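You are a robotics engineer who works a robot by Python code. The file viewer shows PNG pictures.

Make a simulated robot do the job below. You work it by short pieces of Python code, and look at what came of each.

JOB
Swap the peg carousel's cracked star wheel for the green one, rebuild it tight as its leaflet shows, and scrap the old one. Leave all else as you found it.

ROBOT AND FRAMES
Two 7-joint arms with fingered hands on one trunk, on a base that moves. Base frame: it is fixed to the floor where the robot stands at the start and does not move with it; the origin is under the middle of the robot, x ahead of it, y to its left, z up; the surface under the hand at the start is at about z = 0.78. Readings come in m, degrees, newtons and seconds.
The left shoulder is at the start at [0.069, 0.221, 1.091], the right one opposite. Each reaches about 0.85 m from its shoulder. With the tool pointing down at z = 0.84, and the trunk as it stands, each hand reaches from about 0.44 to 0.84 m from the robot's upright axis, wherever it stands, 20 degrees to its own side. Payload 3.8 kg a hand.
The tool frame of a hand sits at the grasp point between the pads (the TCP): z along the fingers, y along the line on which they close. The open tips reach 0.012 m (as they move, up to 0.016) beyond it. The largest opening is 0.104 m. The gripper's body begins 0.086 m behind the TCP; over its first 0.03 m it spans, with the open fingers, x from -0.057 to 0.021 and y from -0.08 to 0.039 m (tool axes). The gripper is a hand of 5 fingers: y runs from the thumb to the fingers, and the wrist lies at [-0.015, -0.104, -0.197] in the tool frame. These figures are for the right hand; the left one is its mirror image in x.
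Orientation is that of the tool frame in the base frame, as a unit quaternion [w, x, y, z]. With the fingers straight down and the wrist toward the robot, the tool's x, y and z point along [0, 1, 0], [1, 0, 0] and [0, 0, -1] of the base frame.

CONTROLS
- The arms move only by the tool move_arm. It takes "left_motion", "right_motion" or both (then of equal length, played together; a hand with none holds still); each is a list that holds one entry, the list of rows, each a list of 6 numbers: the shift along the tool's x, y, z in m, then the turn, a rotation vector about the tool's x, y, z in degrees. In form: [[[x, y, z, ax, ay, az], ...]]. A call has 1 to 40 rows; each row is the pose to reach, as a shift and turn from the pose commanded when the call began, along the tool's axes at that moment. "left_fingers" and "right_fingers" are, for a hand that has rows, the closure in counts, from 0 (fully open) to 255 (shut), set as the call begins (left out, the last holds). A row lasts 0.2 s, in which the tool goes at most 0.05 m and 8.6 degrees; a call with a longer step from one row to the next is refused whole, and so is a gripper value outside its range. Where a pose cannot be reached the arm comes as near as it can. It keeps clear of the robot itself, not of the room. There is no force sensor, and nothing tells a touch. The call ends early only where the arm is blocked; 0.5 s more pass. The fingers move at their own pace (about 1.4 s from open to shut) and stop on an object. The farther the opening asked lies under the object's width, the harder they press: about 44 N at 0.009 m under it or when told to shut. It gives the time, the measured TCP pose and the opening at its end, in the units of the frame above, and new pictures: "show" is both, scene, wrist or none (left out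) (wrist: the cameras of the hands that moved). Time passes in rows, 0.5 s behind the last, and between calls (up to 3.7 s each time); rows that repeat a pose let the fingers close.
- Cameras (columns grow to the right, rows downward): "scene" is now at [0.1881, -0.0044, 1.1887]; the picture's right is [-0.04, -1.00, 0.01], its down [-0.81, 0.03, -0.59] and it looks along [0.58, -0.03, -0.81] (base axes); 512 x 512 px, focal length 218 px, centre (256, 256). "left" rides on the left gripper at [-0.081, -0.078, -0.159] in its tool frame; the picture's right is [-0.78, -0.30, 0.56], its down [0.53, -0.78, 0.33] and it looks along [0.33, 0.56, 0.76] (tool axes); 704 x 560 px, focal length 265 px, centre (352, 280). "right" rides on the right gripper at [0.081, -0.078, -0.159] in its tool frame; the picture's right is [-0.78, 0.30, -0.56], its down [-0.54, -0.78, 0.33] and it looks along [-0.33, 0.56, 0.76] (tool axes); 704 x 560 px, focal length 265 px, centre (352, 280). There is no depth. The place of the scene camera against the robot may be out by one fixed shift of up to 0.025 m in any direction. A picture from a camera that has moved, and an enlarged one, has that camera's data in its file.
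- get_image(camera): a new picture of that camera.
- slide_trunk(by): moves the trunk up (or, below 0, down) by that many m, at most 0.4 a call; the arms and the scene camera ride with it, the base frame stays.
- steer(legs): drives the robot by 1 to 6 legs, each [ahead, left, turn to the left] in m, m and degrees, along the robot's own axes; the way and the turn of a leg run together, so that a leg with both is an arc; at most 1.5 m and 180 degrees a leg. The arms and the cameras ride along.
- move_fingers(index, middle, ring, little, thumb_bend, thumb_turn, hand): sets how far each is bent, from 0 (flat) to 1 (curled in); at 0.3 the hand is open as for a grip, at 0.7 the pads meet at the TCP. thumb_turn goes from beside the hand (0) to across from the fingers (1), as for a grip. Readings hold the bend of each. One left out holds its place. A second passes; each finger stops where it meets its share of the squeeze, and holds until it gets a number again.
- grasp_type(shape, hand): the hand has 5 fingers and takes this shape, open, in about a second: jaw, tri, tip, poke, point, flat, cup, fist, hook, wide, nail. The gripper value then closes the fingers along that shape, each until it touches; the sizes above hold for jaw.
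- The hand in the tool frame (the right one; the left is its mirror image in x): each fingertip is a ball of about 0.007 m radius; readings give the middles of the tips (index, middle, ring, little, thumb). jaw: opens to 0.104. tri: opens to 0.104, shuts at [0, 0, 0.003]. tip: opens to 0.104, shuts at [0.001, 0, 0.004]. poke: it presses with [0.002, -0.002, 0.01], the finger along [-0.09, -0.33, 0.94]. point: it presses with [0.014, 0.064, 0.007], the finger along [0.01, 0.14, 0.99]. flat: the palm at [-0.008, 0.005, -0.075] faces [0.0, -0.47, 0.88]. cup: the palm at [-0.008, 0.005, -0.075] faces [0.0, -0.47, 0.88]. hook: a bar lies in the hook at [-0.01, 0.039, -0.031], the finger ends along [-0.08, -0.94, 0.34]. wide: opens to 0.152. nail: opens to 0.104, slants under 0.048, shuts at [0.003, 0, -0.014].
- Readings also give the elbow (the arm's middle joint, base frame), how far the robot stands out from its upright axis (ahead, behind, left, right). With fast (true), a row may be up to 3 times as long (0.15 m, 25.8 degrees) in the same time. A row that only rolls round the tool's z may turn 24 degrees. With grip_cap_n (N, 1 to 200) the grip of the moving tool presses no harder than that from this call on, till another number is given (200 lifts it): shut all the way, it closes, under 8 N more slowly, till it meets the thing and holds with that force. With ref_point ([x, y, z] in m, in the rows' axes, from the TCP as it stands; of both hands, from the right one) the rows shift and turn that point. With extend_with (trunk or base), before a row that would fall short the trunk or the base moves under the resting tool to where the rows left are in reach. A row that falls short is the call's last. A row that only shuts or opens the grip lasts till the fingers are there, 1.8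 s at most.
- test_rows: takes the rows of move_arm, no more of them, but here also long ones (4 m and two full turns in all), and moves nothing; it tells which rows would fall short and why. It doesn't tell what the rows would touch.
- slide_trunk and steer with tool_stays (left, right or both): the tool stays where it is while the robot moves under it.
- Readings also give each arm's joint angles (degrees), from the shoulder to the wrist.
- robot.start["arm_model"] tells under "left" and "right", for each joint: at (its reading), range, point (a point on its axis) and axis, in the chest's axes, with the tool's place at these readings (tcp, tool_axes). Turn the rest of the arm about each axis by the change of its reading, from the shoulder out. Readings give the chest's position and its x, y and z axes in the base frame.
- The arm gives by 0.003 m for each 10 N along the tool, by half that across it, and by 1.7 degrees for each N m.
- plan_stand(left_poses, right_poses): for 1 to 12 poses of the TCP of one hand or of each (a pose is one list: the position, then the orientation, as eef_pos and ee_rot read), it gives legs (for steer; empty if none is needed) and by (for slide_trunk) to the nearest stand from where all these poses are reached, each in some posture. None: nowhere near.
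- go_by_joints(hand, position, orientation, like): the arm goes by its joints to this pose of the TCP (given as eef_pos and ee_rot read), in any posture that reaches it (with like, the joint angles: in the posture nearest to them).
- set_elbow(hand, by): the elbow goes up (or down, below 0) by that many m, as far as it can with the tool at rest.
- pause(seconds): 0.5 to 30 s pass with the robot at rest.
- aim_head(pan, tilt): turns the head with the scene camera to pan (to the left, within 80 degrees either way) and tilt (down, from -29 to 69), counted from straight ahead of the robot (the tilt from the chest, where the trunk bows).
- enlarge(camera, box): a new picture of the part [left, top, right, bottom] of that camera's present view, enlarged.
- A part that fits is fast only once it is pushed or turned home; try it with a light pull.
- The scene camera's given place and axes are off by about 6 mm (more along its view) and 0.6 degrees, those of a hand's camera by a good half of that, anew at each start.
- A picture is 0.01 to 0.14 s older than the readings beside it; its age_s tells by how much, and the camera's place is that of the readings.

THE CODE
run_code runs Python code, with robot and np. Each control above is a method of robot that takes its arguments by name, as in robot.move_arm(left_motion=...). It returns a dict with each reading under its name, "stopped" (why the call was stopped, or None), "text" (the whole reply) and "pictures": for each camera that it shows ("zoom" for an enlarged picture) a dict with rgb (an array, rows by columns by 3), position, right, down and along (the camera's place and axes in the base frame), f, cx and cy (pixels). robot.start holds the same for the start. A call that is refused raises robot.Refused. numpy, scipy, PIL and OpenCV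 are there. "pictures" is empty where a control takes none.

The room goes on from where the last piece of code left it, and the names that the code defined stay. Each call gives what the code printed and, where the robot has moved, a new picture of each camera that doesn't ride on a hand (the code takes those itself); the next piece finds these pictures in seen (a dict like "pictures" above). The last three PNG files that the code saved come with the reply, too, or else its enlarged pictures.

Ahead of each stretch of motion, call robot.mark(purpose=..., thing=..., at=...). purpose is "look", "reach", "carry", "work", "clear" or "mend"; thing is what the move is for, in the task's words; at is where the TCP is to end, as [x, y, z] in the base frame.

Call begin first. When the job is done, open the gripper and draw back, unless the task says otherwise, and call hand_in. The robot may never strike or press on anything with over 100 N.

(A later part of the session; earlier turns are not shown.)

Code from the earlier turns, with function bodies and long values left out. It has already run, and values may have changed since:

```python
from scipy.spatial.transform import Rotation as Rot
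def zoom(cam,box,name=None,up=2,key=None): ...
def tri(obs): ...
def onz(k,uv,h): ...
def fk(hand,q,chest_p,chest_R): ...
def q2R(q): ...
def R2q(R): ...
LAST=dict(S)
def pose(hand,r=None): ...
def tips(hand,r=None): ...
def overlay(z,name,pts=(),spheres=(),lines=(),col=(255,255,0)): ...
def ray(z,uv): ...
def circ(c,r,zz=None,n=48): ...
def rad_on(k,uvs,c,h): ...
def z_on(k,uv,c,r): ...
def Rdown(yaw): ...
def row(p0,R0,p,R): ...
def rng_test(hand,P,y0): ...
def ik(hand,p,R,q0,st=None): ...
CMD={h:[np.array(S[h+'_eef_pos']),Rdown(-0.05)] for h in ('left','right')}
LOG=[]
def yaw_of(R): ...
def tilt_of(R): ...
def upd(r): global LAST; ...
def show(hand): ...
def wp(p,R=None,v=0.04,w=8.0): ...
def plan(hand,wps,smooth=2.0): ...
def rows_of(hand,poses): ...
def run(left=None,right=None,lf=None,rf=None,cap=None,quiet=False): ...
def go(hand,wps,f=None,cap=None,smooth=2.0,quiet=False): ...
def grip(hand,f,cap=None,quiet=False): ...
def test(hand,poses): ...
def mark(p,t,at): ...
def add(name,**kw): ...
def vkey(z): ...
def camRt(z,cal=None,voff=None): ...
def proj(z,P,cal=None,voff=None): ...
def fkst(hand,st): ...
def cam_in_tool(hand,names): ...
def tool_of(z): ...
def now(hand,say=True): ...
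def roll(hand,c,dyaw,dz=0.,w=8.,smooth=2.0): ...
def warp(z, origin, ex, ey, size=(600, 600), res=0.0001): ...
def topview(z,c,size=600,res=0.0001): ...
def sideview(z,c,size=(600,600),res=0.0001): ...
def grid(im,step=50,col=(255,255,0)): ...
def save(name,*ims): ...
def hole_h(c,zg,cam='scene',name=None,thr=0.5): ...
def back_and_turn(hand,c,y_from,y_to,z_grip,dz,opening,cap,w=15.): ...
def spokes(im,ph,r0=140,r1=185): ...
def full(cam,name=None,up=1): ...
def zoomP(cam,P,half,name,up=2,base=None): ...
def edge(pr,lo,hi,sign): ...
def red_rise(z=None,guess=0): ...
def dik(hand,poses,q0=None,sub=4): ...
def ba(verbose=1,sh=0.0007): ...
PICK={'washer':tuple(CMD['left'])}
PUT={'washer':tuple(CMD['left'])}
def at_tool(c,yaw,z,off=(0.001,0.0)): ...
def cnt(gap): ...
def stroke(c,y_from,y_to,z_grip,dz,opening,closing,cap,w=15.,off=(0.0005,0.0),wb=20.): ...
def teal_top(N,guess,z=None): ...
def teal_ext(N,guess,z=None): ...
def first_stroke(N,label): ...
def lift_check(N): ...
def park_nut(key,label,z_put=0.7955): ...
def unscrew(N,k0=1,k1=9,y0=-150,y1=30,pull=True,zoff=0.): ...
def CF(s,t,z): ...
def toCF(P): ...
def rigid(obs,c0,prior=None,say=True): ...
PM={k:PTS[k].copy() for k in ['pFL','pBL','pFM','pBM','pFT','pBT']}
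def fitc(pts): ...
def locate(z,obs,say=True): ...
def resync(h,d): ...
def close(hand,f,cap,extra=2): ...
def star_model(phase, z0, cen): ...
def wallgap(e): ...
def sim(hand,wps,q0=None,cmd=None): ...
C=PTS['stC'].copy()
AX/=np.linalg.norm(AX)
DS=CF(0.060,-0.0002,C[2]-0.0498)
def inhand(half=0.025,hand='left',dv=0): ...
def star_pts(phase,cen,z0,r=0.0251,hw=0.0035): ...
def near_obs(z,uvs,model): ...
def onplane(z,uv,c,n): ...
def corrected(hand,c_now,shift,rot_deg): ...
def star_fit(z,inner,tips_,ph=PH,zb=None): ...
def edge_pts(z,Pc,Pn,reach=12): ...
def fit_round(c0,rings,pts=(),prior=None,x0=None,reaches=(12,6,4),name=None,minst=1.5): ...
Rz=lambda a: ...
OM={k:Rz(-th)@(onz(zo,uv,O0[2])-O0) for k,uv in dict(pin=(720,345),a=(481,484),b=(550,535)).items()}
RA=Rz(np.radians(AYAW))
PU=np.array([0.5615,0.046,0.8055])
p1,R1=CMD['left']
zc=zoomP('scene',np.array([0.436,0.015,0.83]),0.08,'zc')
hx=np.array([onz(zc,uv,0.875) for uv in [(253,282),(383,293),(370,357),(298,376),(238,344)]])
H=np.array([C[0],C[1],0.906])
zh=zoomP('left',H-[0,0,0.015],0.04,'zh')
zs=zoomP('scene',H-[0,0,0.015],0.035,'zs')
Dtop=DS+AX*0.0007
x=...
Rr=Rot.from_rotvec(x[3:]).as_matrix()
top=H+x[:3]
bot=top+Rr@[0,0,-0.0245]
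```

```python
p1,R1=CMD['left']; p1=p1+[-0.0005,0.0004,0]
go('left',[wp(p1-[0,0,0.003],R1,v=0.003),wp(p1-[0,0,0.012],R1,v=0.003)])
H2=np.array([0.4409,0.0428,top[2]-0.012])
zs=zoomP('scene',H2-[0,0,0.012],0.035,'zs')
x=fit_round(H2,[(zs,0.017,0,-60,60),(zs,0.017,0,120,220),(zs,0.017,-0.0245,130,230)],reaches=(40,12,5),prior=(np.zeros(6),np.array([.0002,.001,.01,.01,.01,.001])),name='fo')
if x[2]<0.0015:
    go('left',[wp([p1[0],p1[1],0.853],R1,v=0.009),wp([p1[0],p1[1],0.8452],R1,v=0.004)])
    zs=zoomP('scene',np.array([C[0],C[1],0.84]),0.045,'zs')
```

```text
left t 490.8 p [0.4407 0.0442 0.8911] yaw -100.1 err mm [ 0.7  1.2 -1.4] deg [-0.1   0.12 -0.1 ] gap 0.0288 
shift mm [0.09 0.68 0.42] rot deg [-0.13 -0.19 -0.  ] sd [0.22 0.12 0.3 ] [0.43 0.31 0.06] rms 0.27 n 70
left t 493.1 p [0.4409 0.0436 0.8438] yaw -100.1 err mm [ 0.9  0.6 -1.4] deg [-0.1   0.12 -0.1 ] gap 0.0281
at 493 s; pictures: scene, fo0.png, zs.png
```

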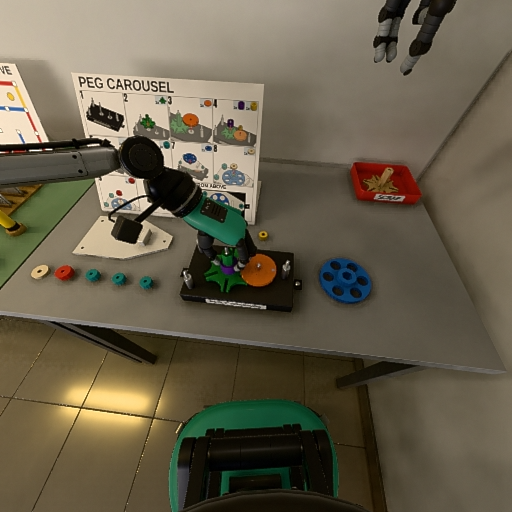

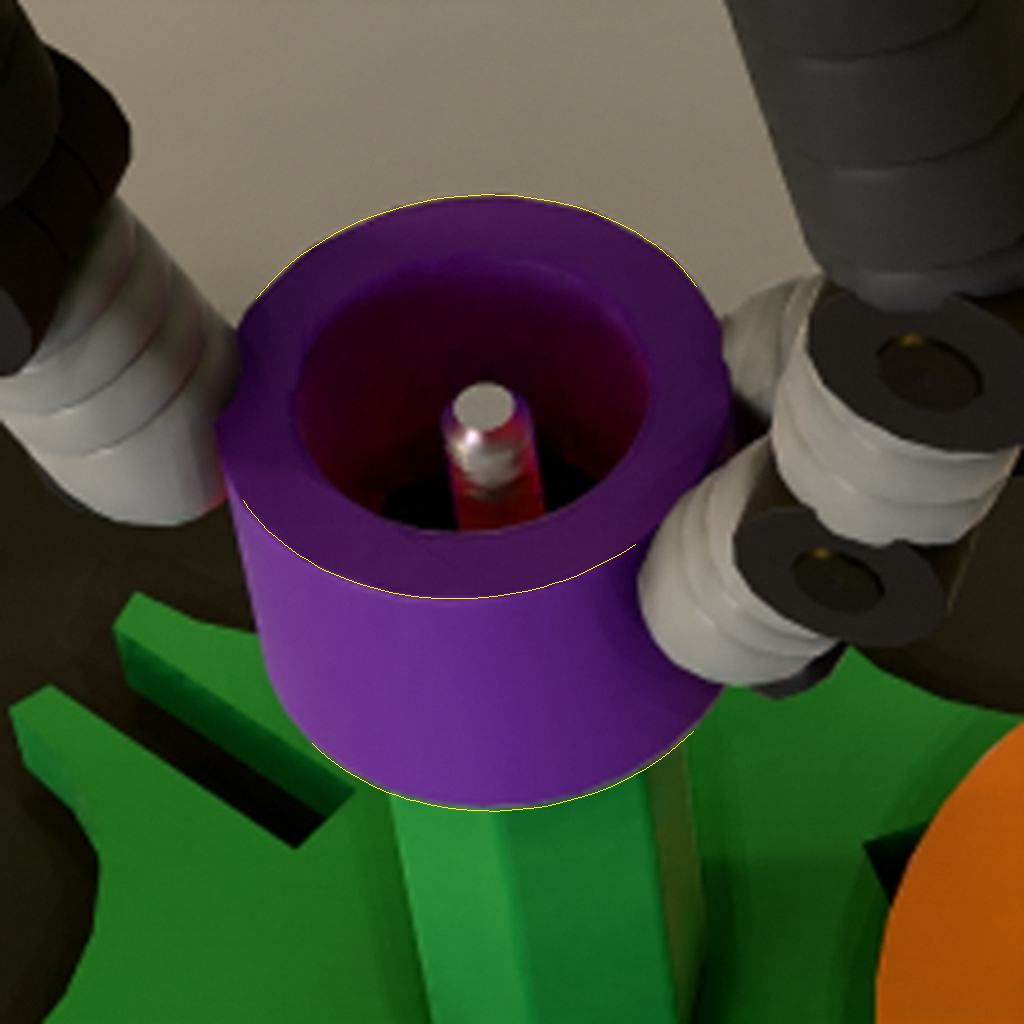

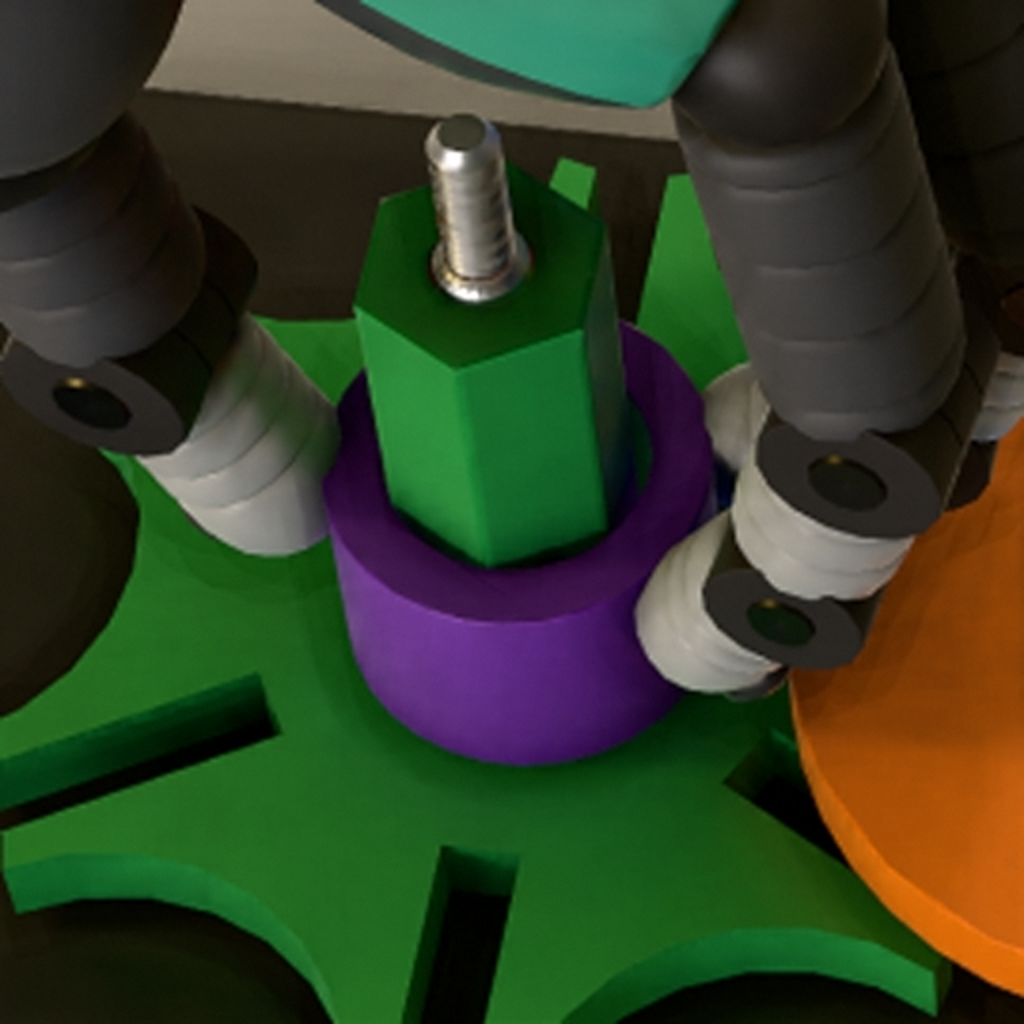

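```python
YE=onz(zc,(783,80),0.795); print(YE)
mark('clear','purple spacer',[C[0],C[1],0.91])
p1,R1=CMD['left']
run(left=[(p1,R1)]*2,lf=155,quiet=True)
mark('reach','yellow spacer',[YE[0],YE[1],0.7935])
go('left',[wp([p1[0],p1[1],0.912],R1,v=0.02),wp([0.49,0.012,0.912],-108,v=0.035),wp([YE[0],YE[1],0.86],-120,v=0.035),wp([YE[0],YE[1],0.825],-120,v=0.015)],smooth=2)
zh=zoomP('left',YE,0.03,'zh'); zs=zoomP('scene',YE,0.03,'zs')
x=fit_round(YE,[(zh,0.010,0,0,355),(zs,0.010,0,0,355)],prior=(np.zeros(6),np.array([.01,.01,.0007,.002,.002,.001])),reaches=(40,12,5),name='fo')
zc=zoomP('scene',np.array([0.436,0.015,0.83]),0.08,'zc')
```

```text
[ 0.5543 -0.037   0.795 ]
left t 498.1 p [ 0.554  -0.0369  0.8247] yaw -119.9 err mm [-0.3  0.1 -0.3] deg [ 0.22 -0.06  0.09] gap 0.0411 
shift mm [ 1.48 -0.79 -0.55] rot deg [-0.15 -0.01  0.  ] sd [0.06 0.11 0.19] [0.22 0.11 0.06] rms 0.55 n 100
at 498 s; pictures: scene, fo0.png, fo1.png, zc.png
```

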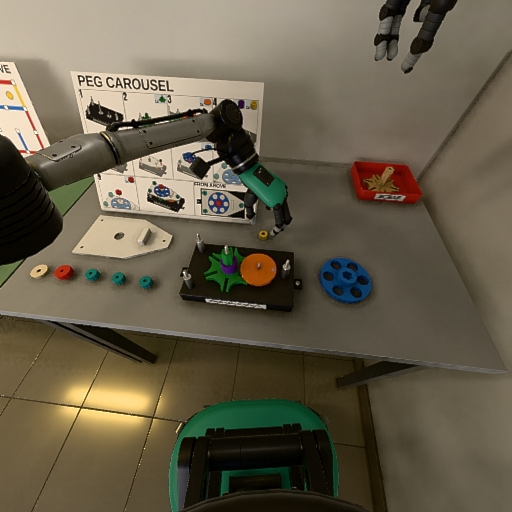

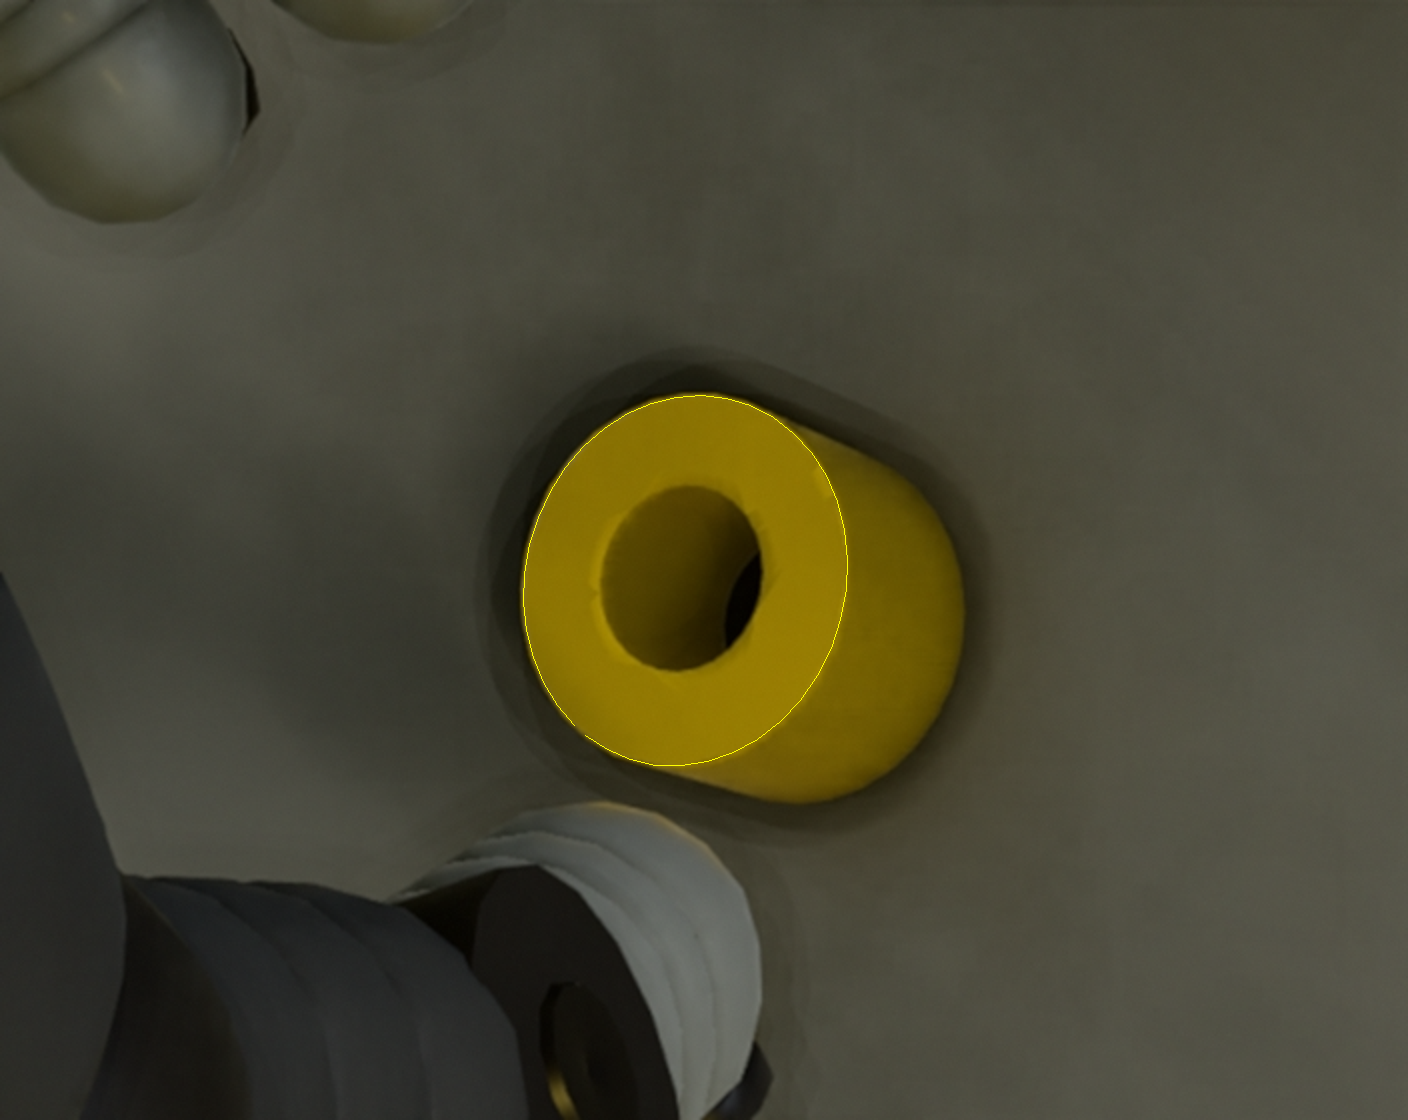

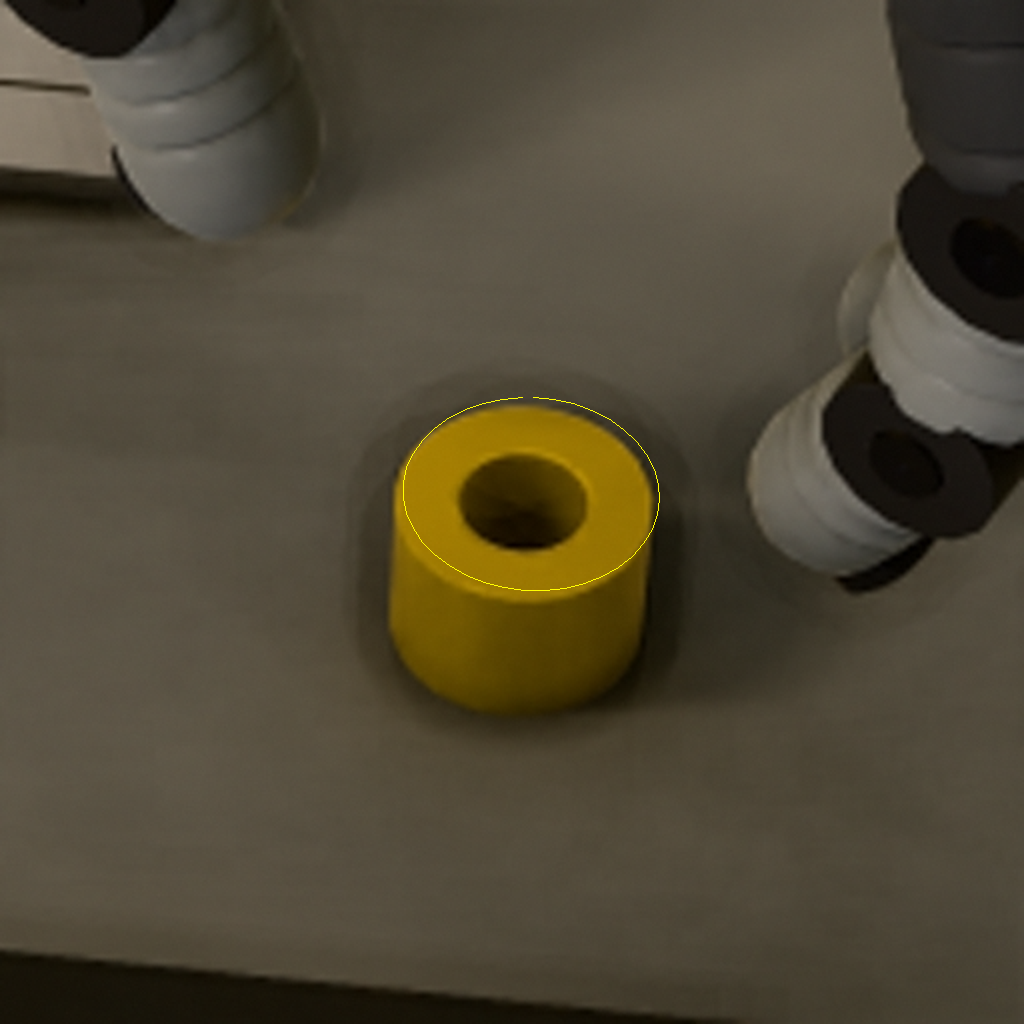

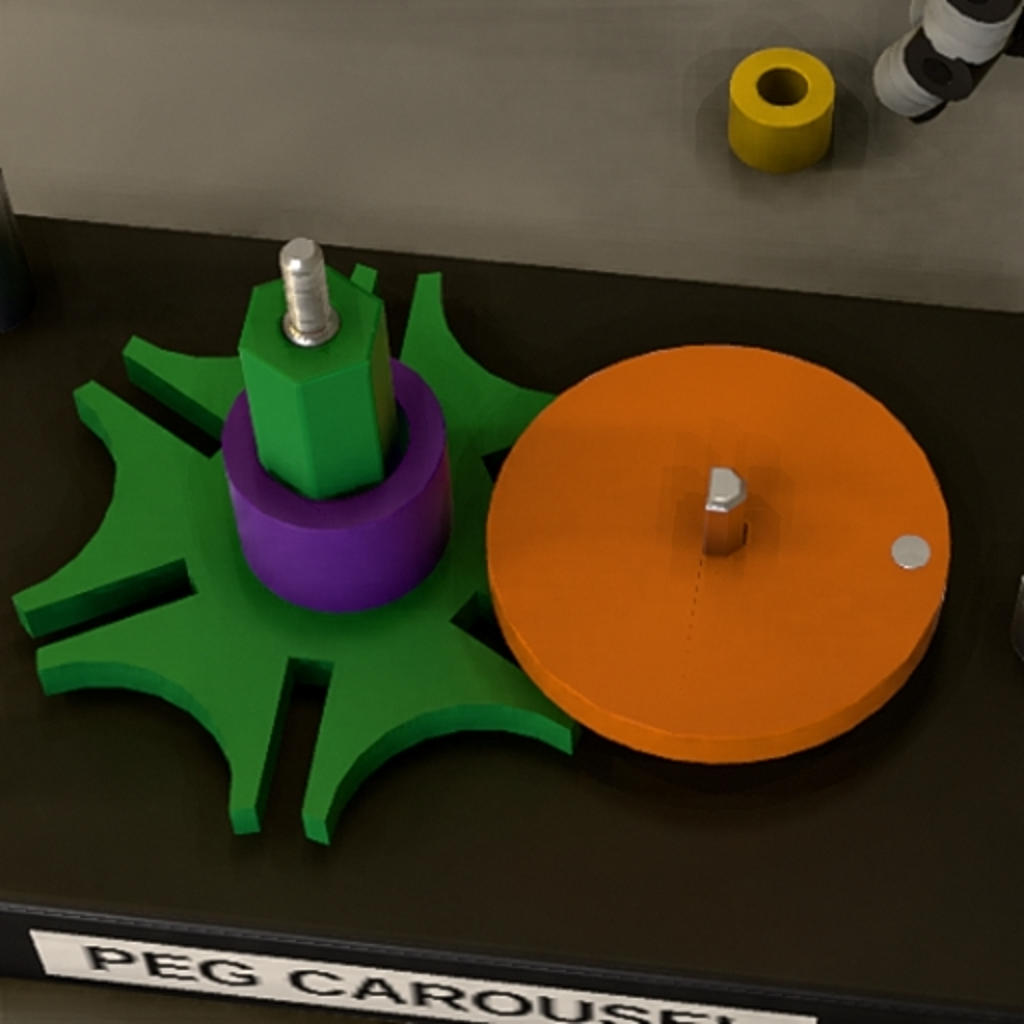

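```python
go('left',[wp([0.555,-0.0373,0.7935],-120,v=0.012)])
close('left',224,10,2)
assert 0.0132<LAST['left_finger_gap']<0.021
mark('carry','yellow spacer',[DS[0],DS[1],0.845])
go('left',[wp([0.553,-0.037,0.83],-120,v=0.02),wp([0.51,-0.03,0.882],-128,v=0.03),wp([DS[0],DS[1],0.885],-140,v=0.025),wp([DS[0],DS[1],0.863],-140,v=0.008)],smooth=2)
H=np.array([DS[0],DS[1],0.8645])
zh=zoomP('left',H-[0,0,0.012],0.04,'zh'); zs=zoomP('scene',H-[0,0,0.012],0.035,'zs')
```

```text
left t 499.4 p [ 0.5538 -0.0375  0.7953] yaw -119.9 err mm [-1.2 -0.2  1.8] deg [ 0.22 -0.06  0.09] gap 0.0411 
left t 501.5 p [ 0.5539 -0.0375  0.7957] yaw -119.9 err mm [-1.1 -0.2  2.2] deg [ 0.22 -0.06  0.09] gap 0.0148 
  tips [[-0.0089, 0.0132, 0.0041], [0.0088, 0.012, 0.0033], [-0.0003, -0.0149, 0.0022]]
left t 504.6 p [ 0.4296 -0.0163  0.8631] yaw -140.2 err mm [-1.2  0.3  0.1] deg [ 0.1  -0.05 -0.16] gap 0.0144
at 505 s; pictures: scene, zh.png, zs.png
```

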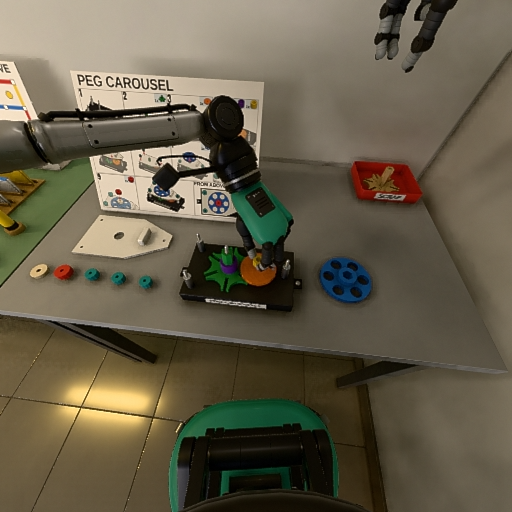

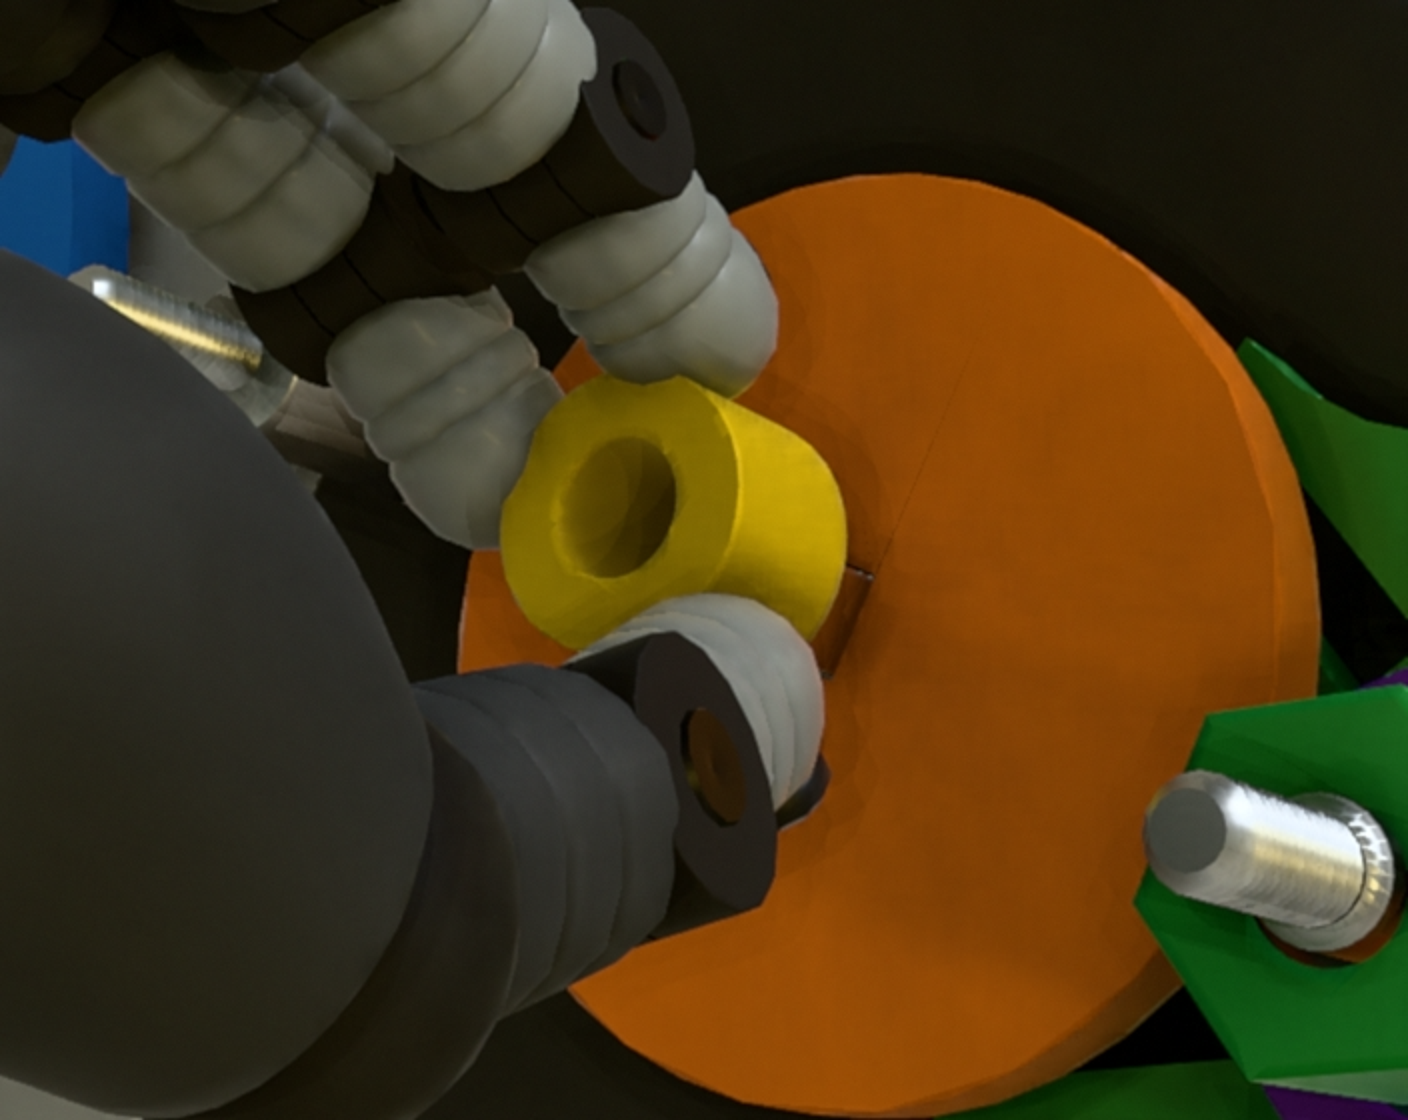

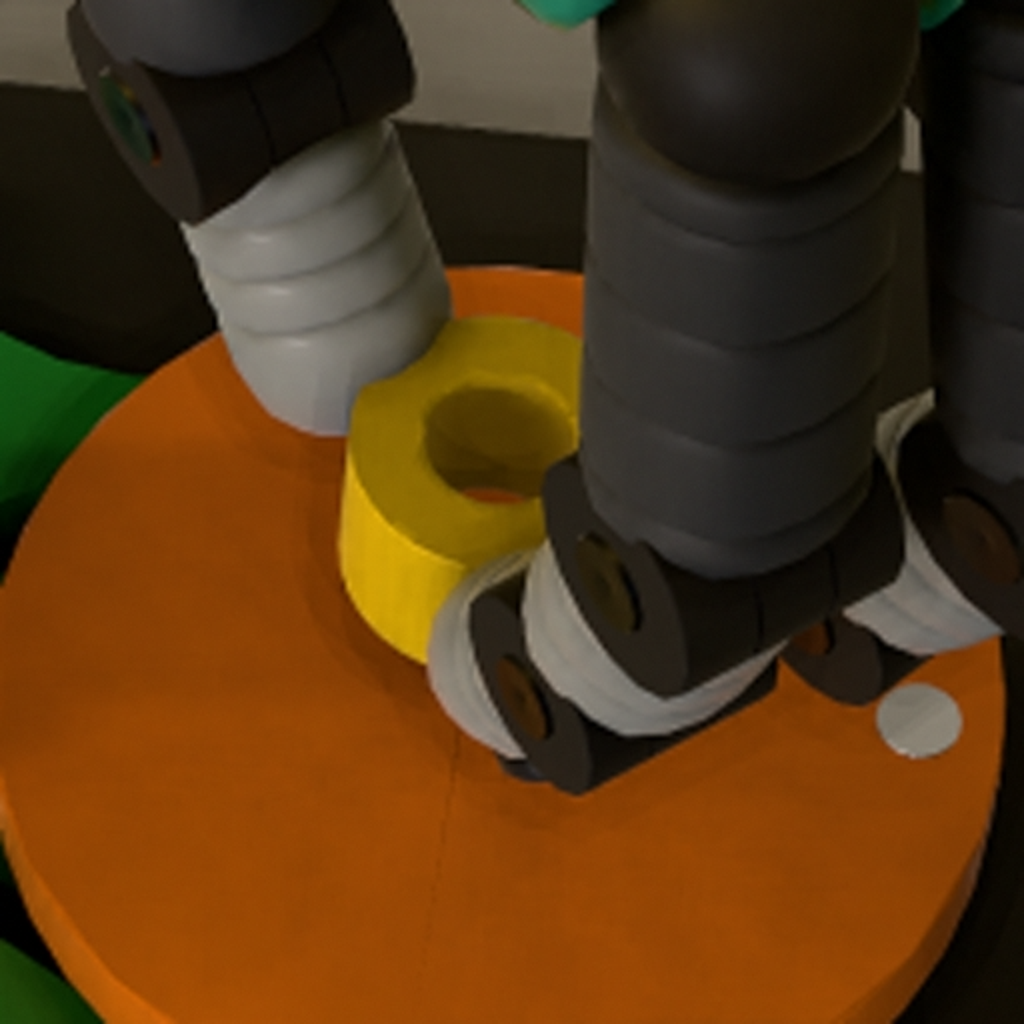

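```python
OT=np.array([DS[0],DS[1],0.8323])
locate(zh,[(C,(1187,829)),(OT+RA@OM['b'],(874,575)),(OT+RA@OM['a'],(830,679))])
xo=fit_round(OT,[(zs,0.036,0,40,100),(zs,0.036,0,-140,-95),(zh,0.036,0,150,210),(zh,0.036,0,-20,20)],[(zs,(919,721),RA@OM['pin'])],prior=(np.zeros(6),np.array([.01,.01,.01,.005,.005,.03])))
x=fit_round(H,[(zh,0.010,0,-70,-20),(zh,0.010,0,70,160),(zh,0.005,0,0,355),(zh,0.010,-0.014,60,150),(zs,0.010,0,-30,15),(zs,0.010,0,90,160),(zs,0.005,0,-40,200),(zs,0.010,-0.014,100,160)],reaches=(30,12,5),prior=(np.zeros(6),np.array([.01,.01,.01,.1,.1,.001])),name='fo')
Rr=Rot.from_rotvec(x[3:]).as_matrix(); top=H+x[:3]; bot=top+Rr@[0,0,-0.014]; print('top',top.round(4),'bottom',bot.round(4),DS)
```

```text
cam corr [-0.49  1.04  0.92] rms 0.75 true-cmd [-0.3   1.41  0.68] [ 0.07 -0.08 -0.09]
shift mm [ 0.16 -0.14  0.34] rot deg [-0.01 -0.09 -1.37] sd [0.08 0.14 0.24] [0.28 0.28 0.6 ] rms 0.54 n 35
shift mm [-1.88  0.47 -0.29] rot deg [ 3.24 -2.73  0.  ] sd [0.03 0.07 0.11] [0.37 0.52 0.06] rms 0.5 n 191
top [ 0.4289 -0.0162  0.8642] bottom [ 0.4295 -0.0154  0.8503] [ 0.4308 -0.0166  0.8437]
at 505 s; pictures: fo0.png, fo1.png
```

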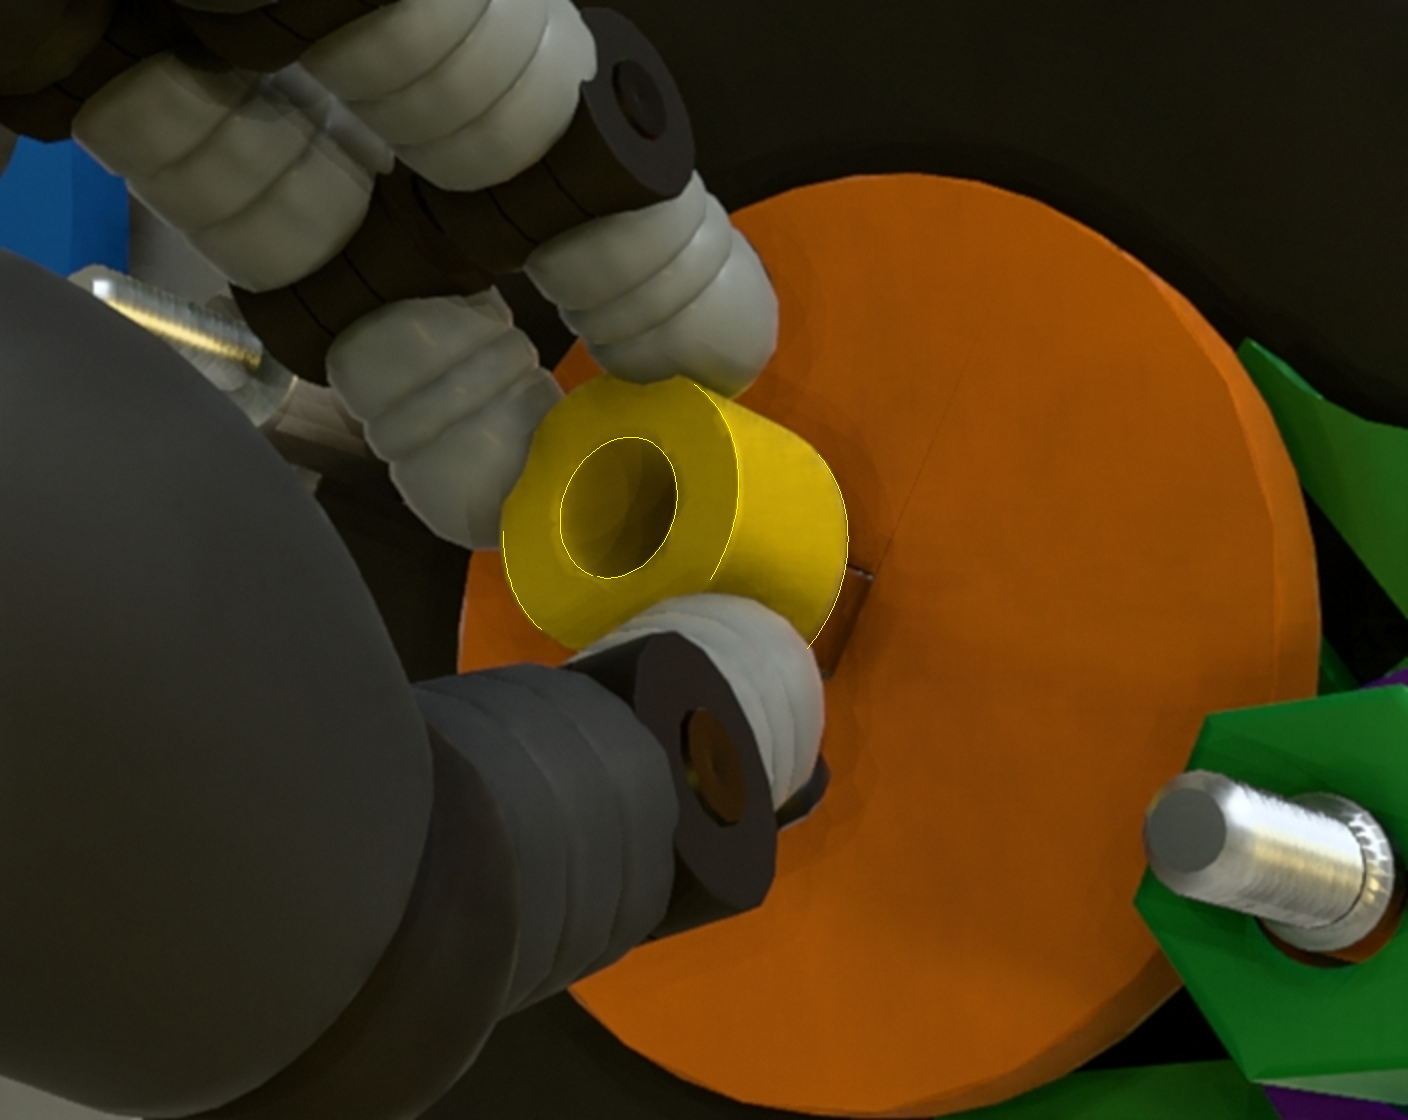

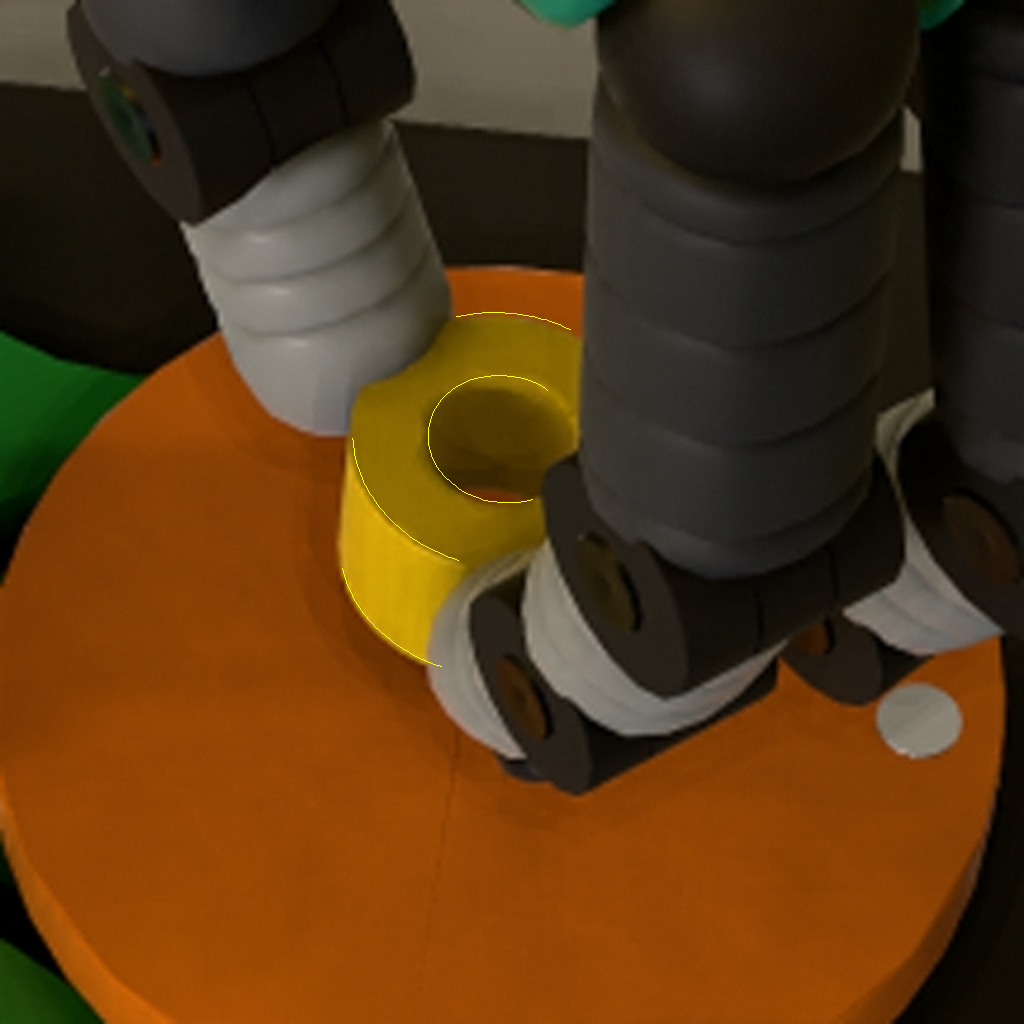

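```python
p1,R1=corrected('left',bot,[DS[0]+0.0001-bot[0],DS[1]-0.0001-bot[1],0],[-3.0,2.4,0])
go('left',[wp(p1-[0,0,0.002],R1,v=0.003,w=2.5),wp(p1-[0,0,0.0165],R1,v=0.003)])
H2=np.array([DS[0],DS[1],0.8477])
zh=zoomP('left',H2-[0,0,0.005],0.03,'zh'); zs=zoomP('scene',H2-[0,0,0.005],0.03,'zs')
overlay(zs,'zs',lines=[circ(H2,0.010),circ(H2-[0,0,0.014],0.010)])
```

```text
left t 506.6 p [ 0.4334 -0.0172  0.8463] yaw -140.1 err mm [ 0.8  0.1 -0.2] deg [ 0.07 -0.28 -0.05] gap 0.014
at 507 s; pictures: scene, zh.png, zs.png
```

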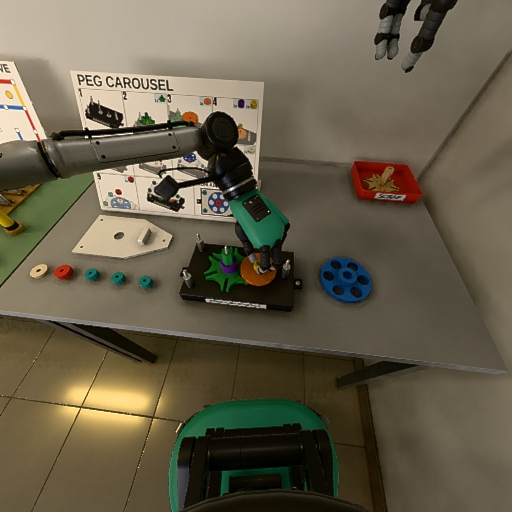

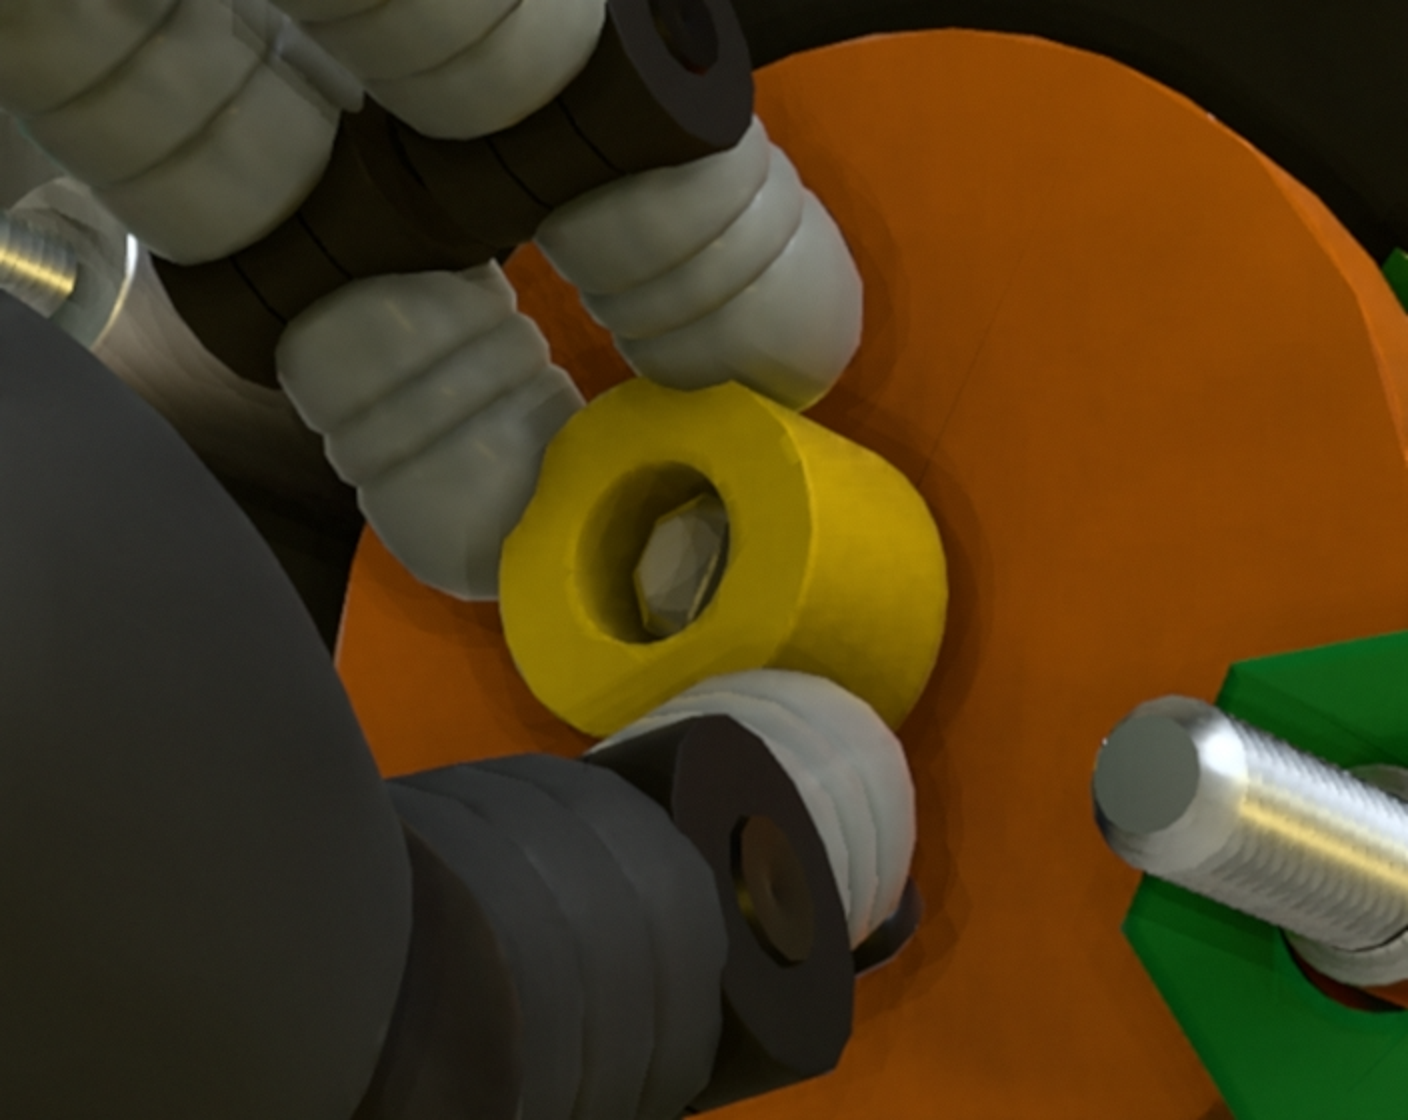

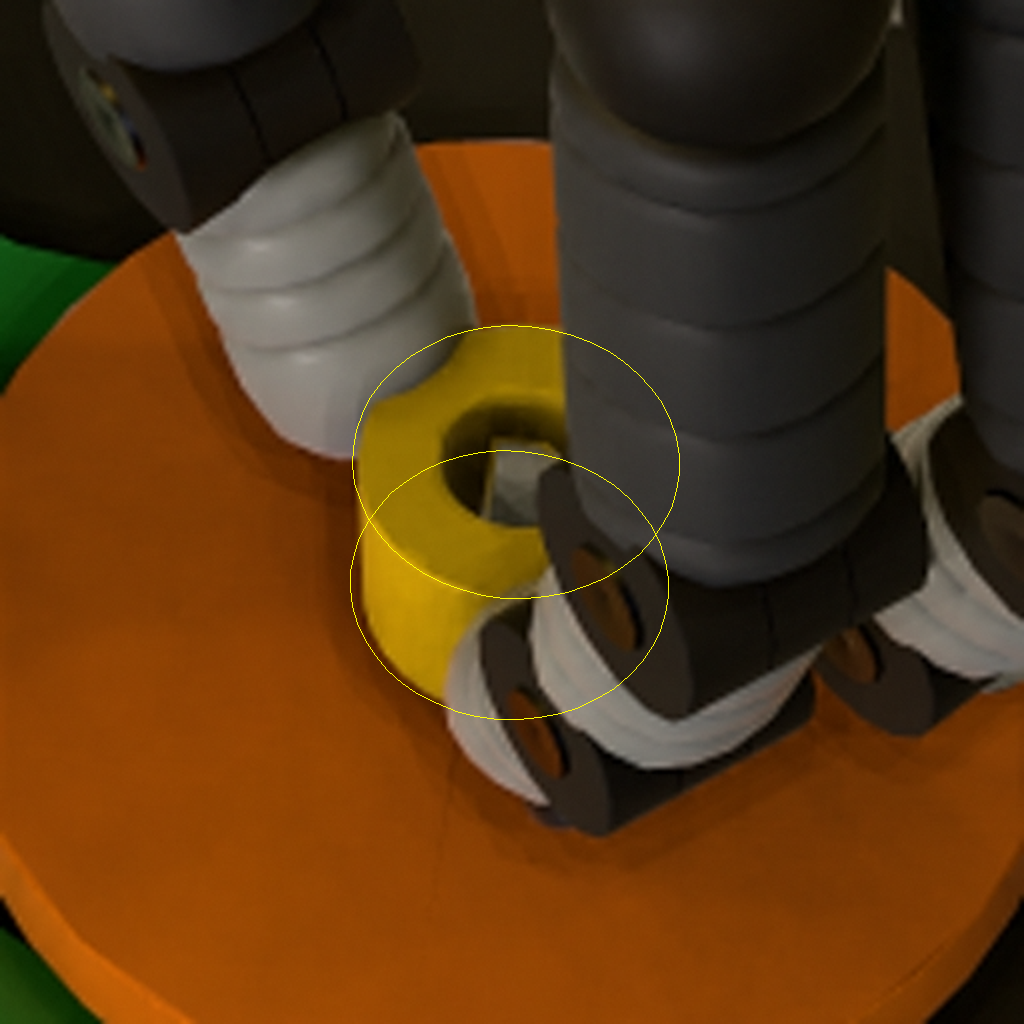

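```python
print({k:np.round(v,4).tolist() for k,v in PM.items()})
print('PUT',PUT['plate'][0],yaw_of(PUT['plate'][1]),PUT['plate'][1].round(3)); print('PICK',PICK['plate'][0] if 'plate' in PICK else None)
for i,(h,c_,st) in enumerate(LOG):
    if h=='left' and 105<i<122: print(i,h,c_[0].round(4),round(yaw_of(c_[1]),1),st[h+'_finger_gap'],np.array(st[h+'_fingertips'])[[0,1,4]].round(4).tolist())
zp=zoomP('scene',np.array([0.56,0.31,0.787]),0.13,'zp')
zp2=zoomP('scene',np.array([0.554,0.24,0.79]),0.06,'zp2')
```

```text
{'pFL': [0.3921, 0.1362, 0.8516], 'pBL': [0.515, 0.1167, 0.8516], 'pFM': [0.3725, 0.0123, 0.8515], 'pBM': [0.4958, -0.007, 0.8516], 'pFT': [0.4021, -0.0837, 0.8515], 'pBT': [0.4377, -0.0896, 0.8517], 'hR': [0.4224, -0.0713, 0.8515], 'hFL': [0.4068, 0.1186, 0.8515], 'hBL': [0.4958, 0.1046, 0.8515]}
PUT [0.5539 0.2494 0.7986] -99.0 [[ 0.988 -0.156  0.   ]
 [-0.156 -0.988  0.   ]
 [ 0.     0.    -1.   ]]
PICK [ 0.4292 -0.0267  0.8617]
106 left [0.43   0.22   0.7955] -22.0 0.0336 [[-0.009, 0.0269, 0.0052], [0.0088, 0.0252, 0.0041], [-0.0003, -0.0258, 0.0036]]
107 left [ 0.4292 -0.0267  0.8617] -99.0 0.0337 [[-0.0078, 0.0248, 0.0044], [0.0088, 0.0252, 0.0041], [-0.0003, -0.0258, 0.0036]]
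108 left [ 0.4292 -0.0267  0.8617] -99.0 0.0157 [[-0.0084, 0.0148, 0.0045], [0.0086, 0.0163, 0.004], [0.0006, -0.0201, 0.0045]]
109 left [ 0.4292 -0.0267  0.8697] -99.0 0.0034 [[-0.0076, 0.009, 0.0039], [0.009, 0.0087, 0.0031], [0.0, -0.0114, 0.0023]]
110 left [ 0.4292 -0.0267  0.9237] -99.0 0.003 [[-0.0076, 0.009, 0.0039], [0.009, 0.0087, 0.0031], [0.0, -0.0114, 0.0023]]
111 left [0.553  0.25   0.7975] -99.0 0.0028 [[-0.0083, 0.0083, 0.0043], [0.009, 0.0087, 0.0031], [0.0, -0.0114, 0.0023]]
112 left [0.553  0.25   0.7975] -99.0 0.0342 [[-0.0092, 0.0248, 0.0038], [0.009, 0.0243, 0.0045], [-0.0003, -0.0247, 0.0032]]
113 left [ 0.4314 -0.0172  0.8761] -140.0 0.0342 [[-0.0092, 0.0248, 0.0038], [0.009, 0.0243, 0.0045], [-0.0003, -0.0247, 0.0032]]
114 left [ 0.4305 -0.0166  0.8428] -140.0 0.0342 [[-0.0092, 0.0248, 0.0038], [0.009, 0.0243, 0.0045], [-0.0003, -0.0247, 0.0032]]
115 left [ 0.4305 -0.0166  0.8428] -140.0 0.0217 [[-0.0076, 0.0144, 0.002], [0.0086, 0.0163, 0.0025], [-0.001, -0.0144, 0.002]]
116 left [ 0.4305 -0.0166  0.8668] -140.0 0.0193 [[-0.0078, 0.0119, 0.0035], [0.0074, 0.0163, 0.0033], [-0.0007, -0.013, 0.002]]
117 left [ 0.553  -0.035   0.7922] -100.0 0.0195 [[-0.0078, 0.0119, 0.0035], [0.0095, 0.0147, 0.0025], [-0.0007, -0.013, 0.002]]
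118 left [ 0.553  -0.035   0.7922] -100.0 0.0384 [[-0.0086, 0.0278, 0.0046], [0.0076, 0.0263, 0.0039], [-0.0004, -0.0268, 0.0032]]
119 left [ 0.553 -0.035  0.825] -100.0 0.039 [[-0.0086, 0.0278, 0.0046], [0.0076, 0.0263, 0.0039], [-0.0003, -0.0274, 0.0027]]
120 left [0.4399 0.0424 0.86  ] -100.0 0.0481 [[-0.0077, 0.0323, 0.0041], [0.0082, 0.032, 0.0045], [0.0003, -0.0327, 0.0033]]
121 left [0.4399 0.0424 0.8432] -100.0 0.0481 [[-0.0077, 0.0323, 0.0041], [0.0082, 0.032, 0.0045], [0.0003, -0.0327, 0.0033]]
at 507 s; pictures: zp.png, zp2.png
```

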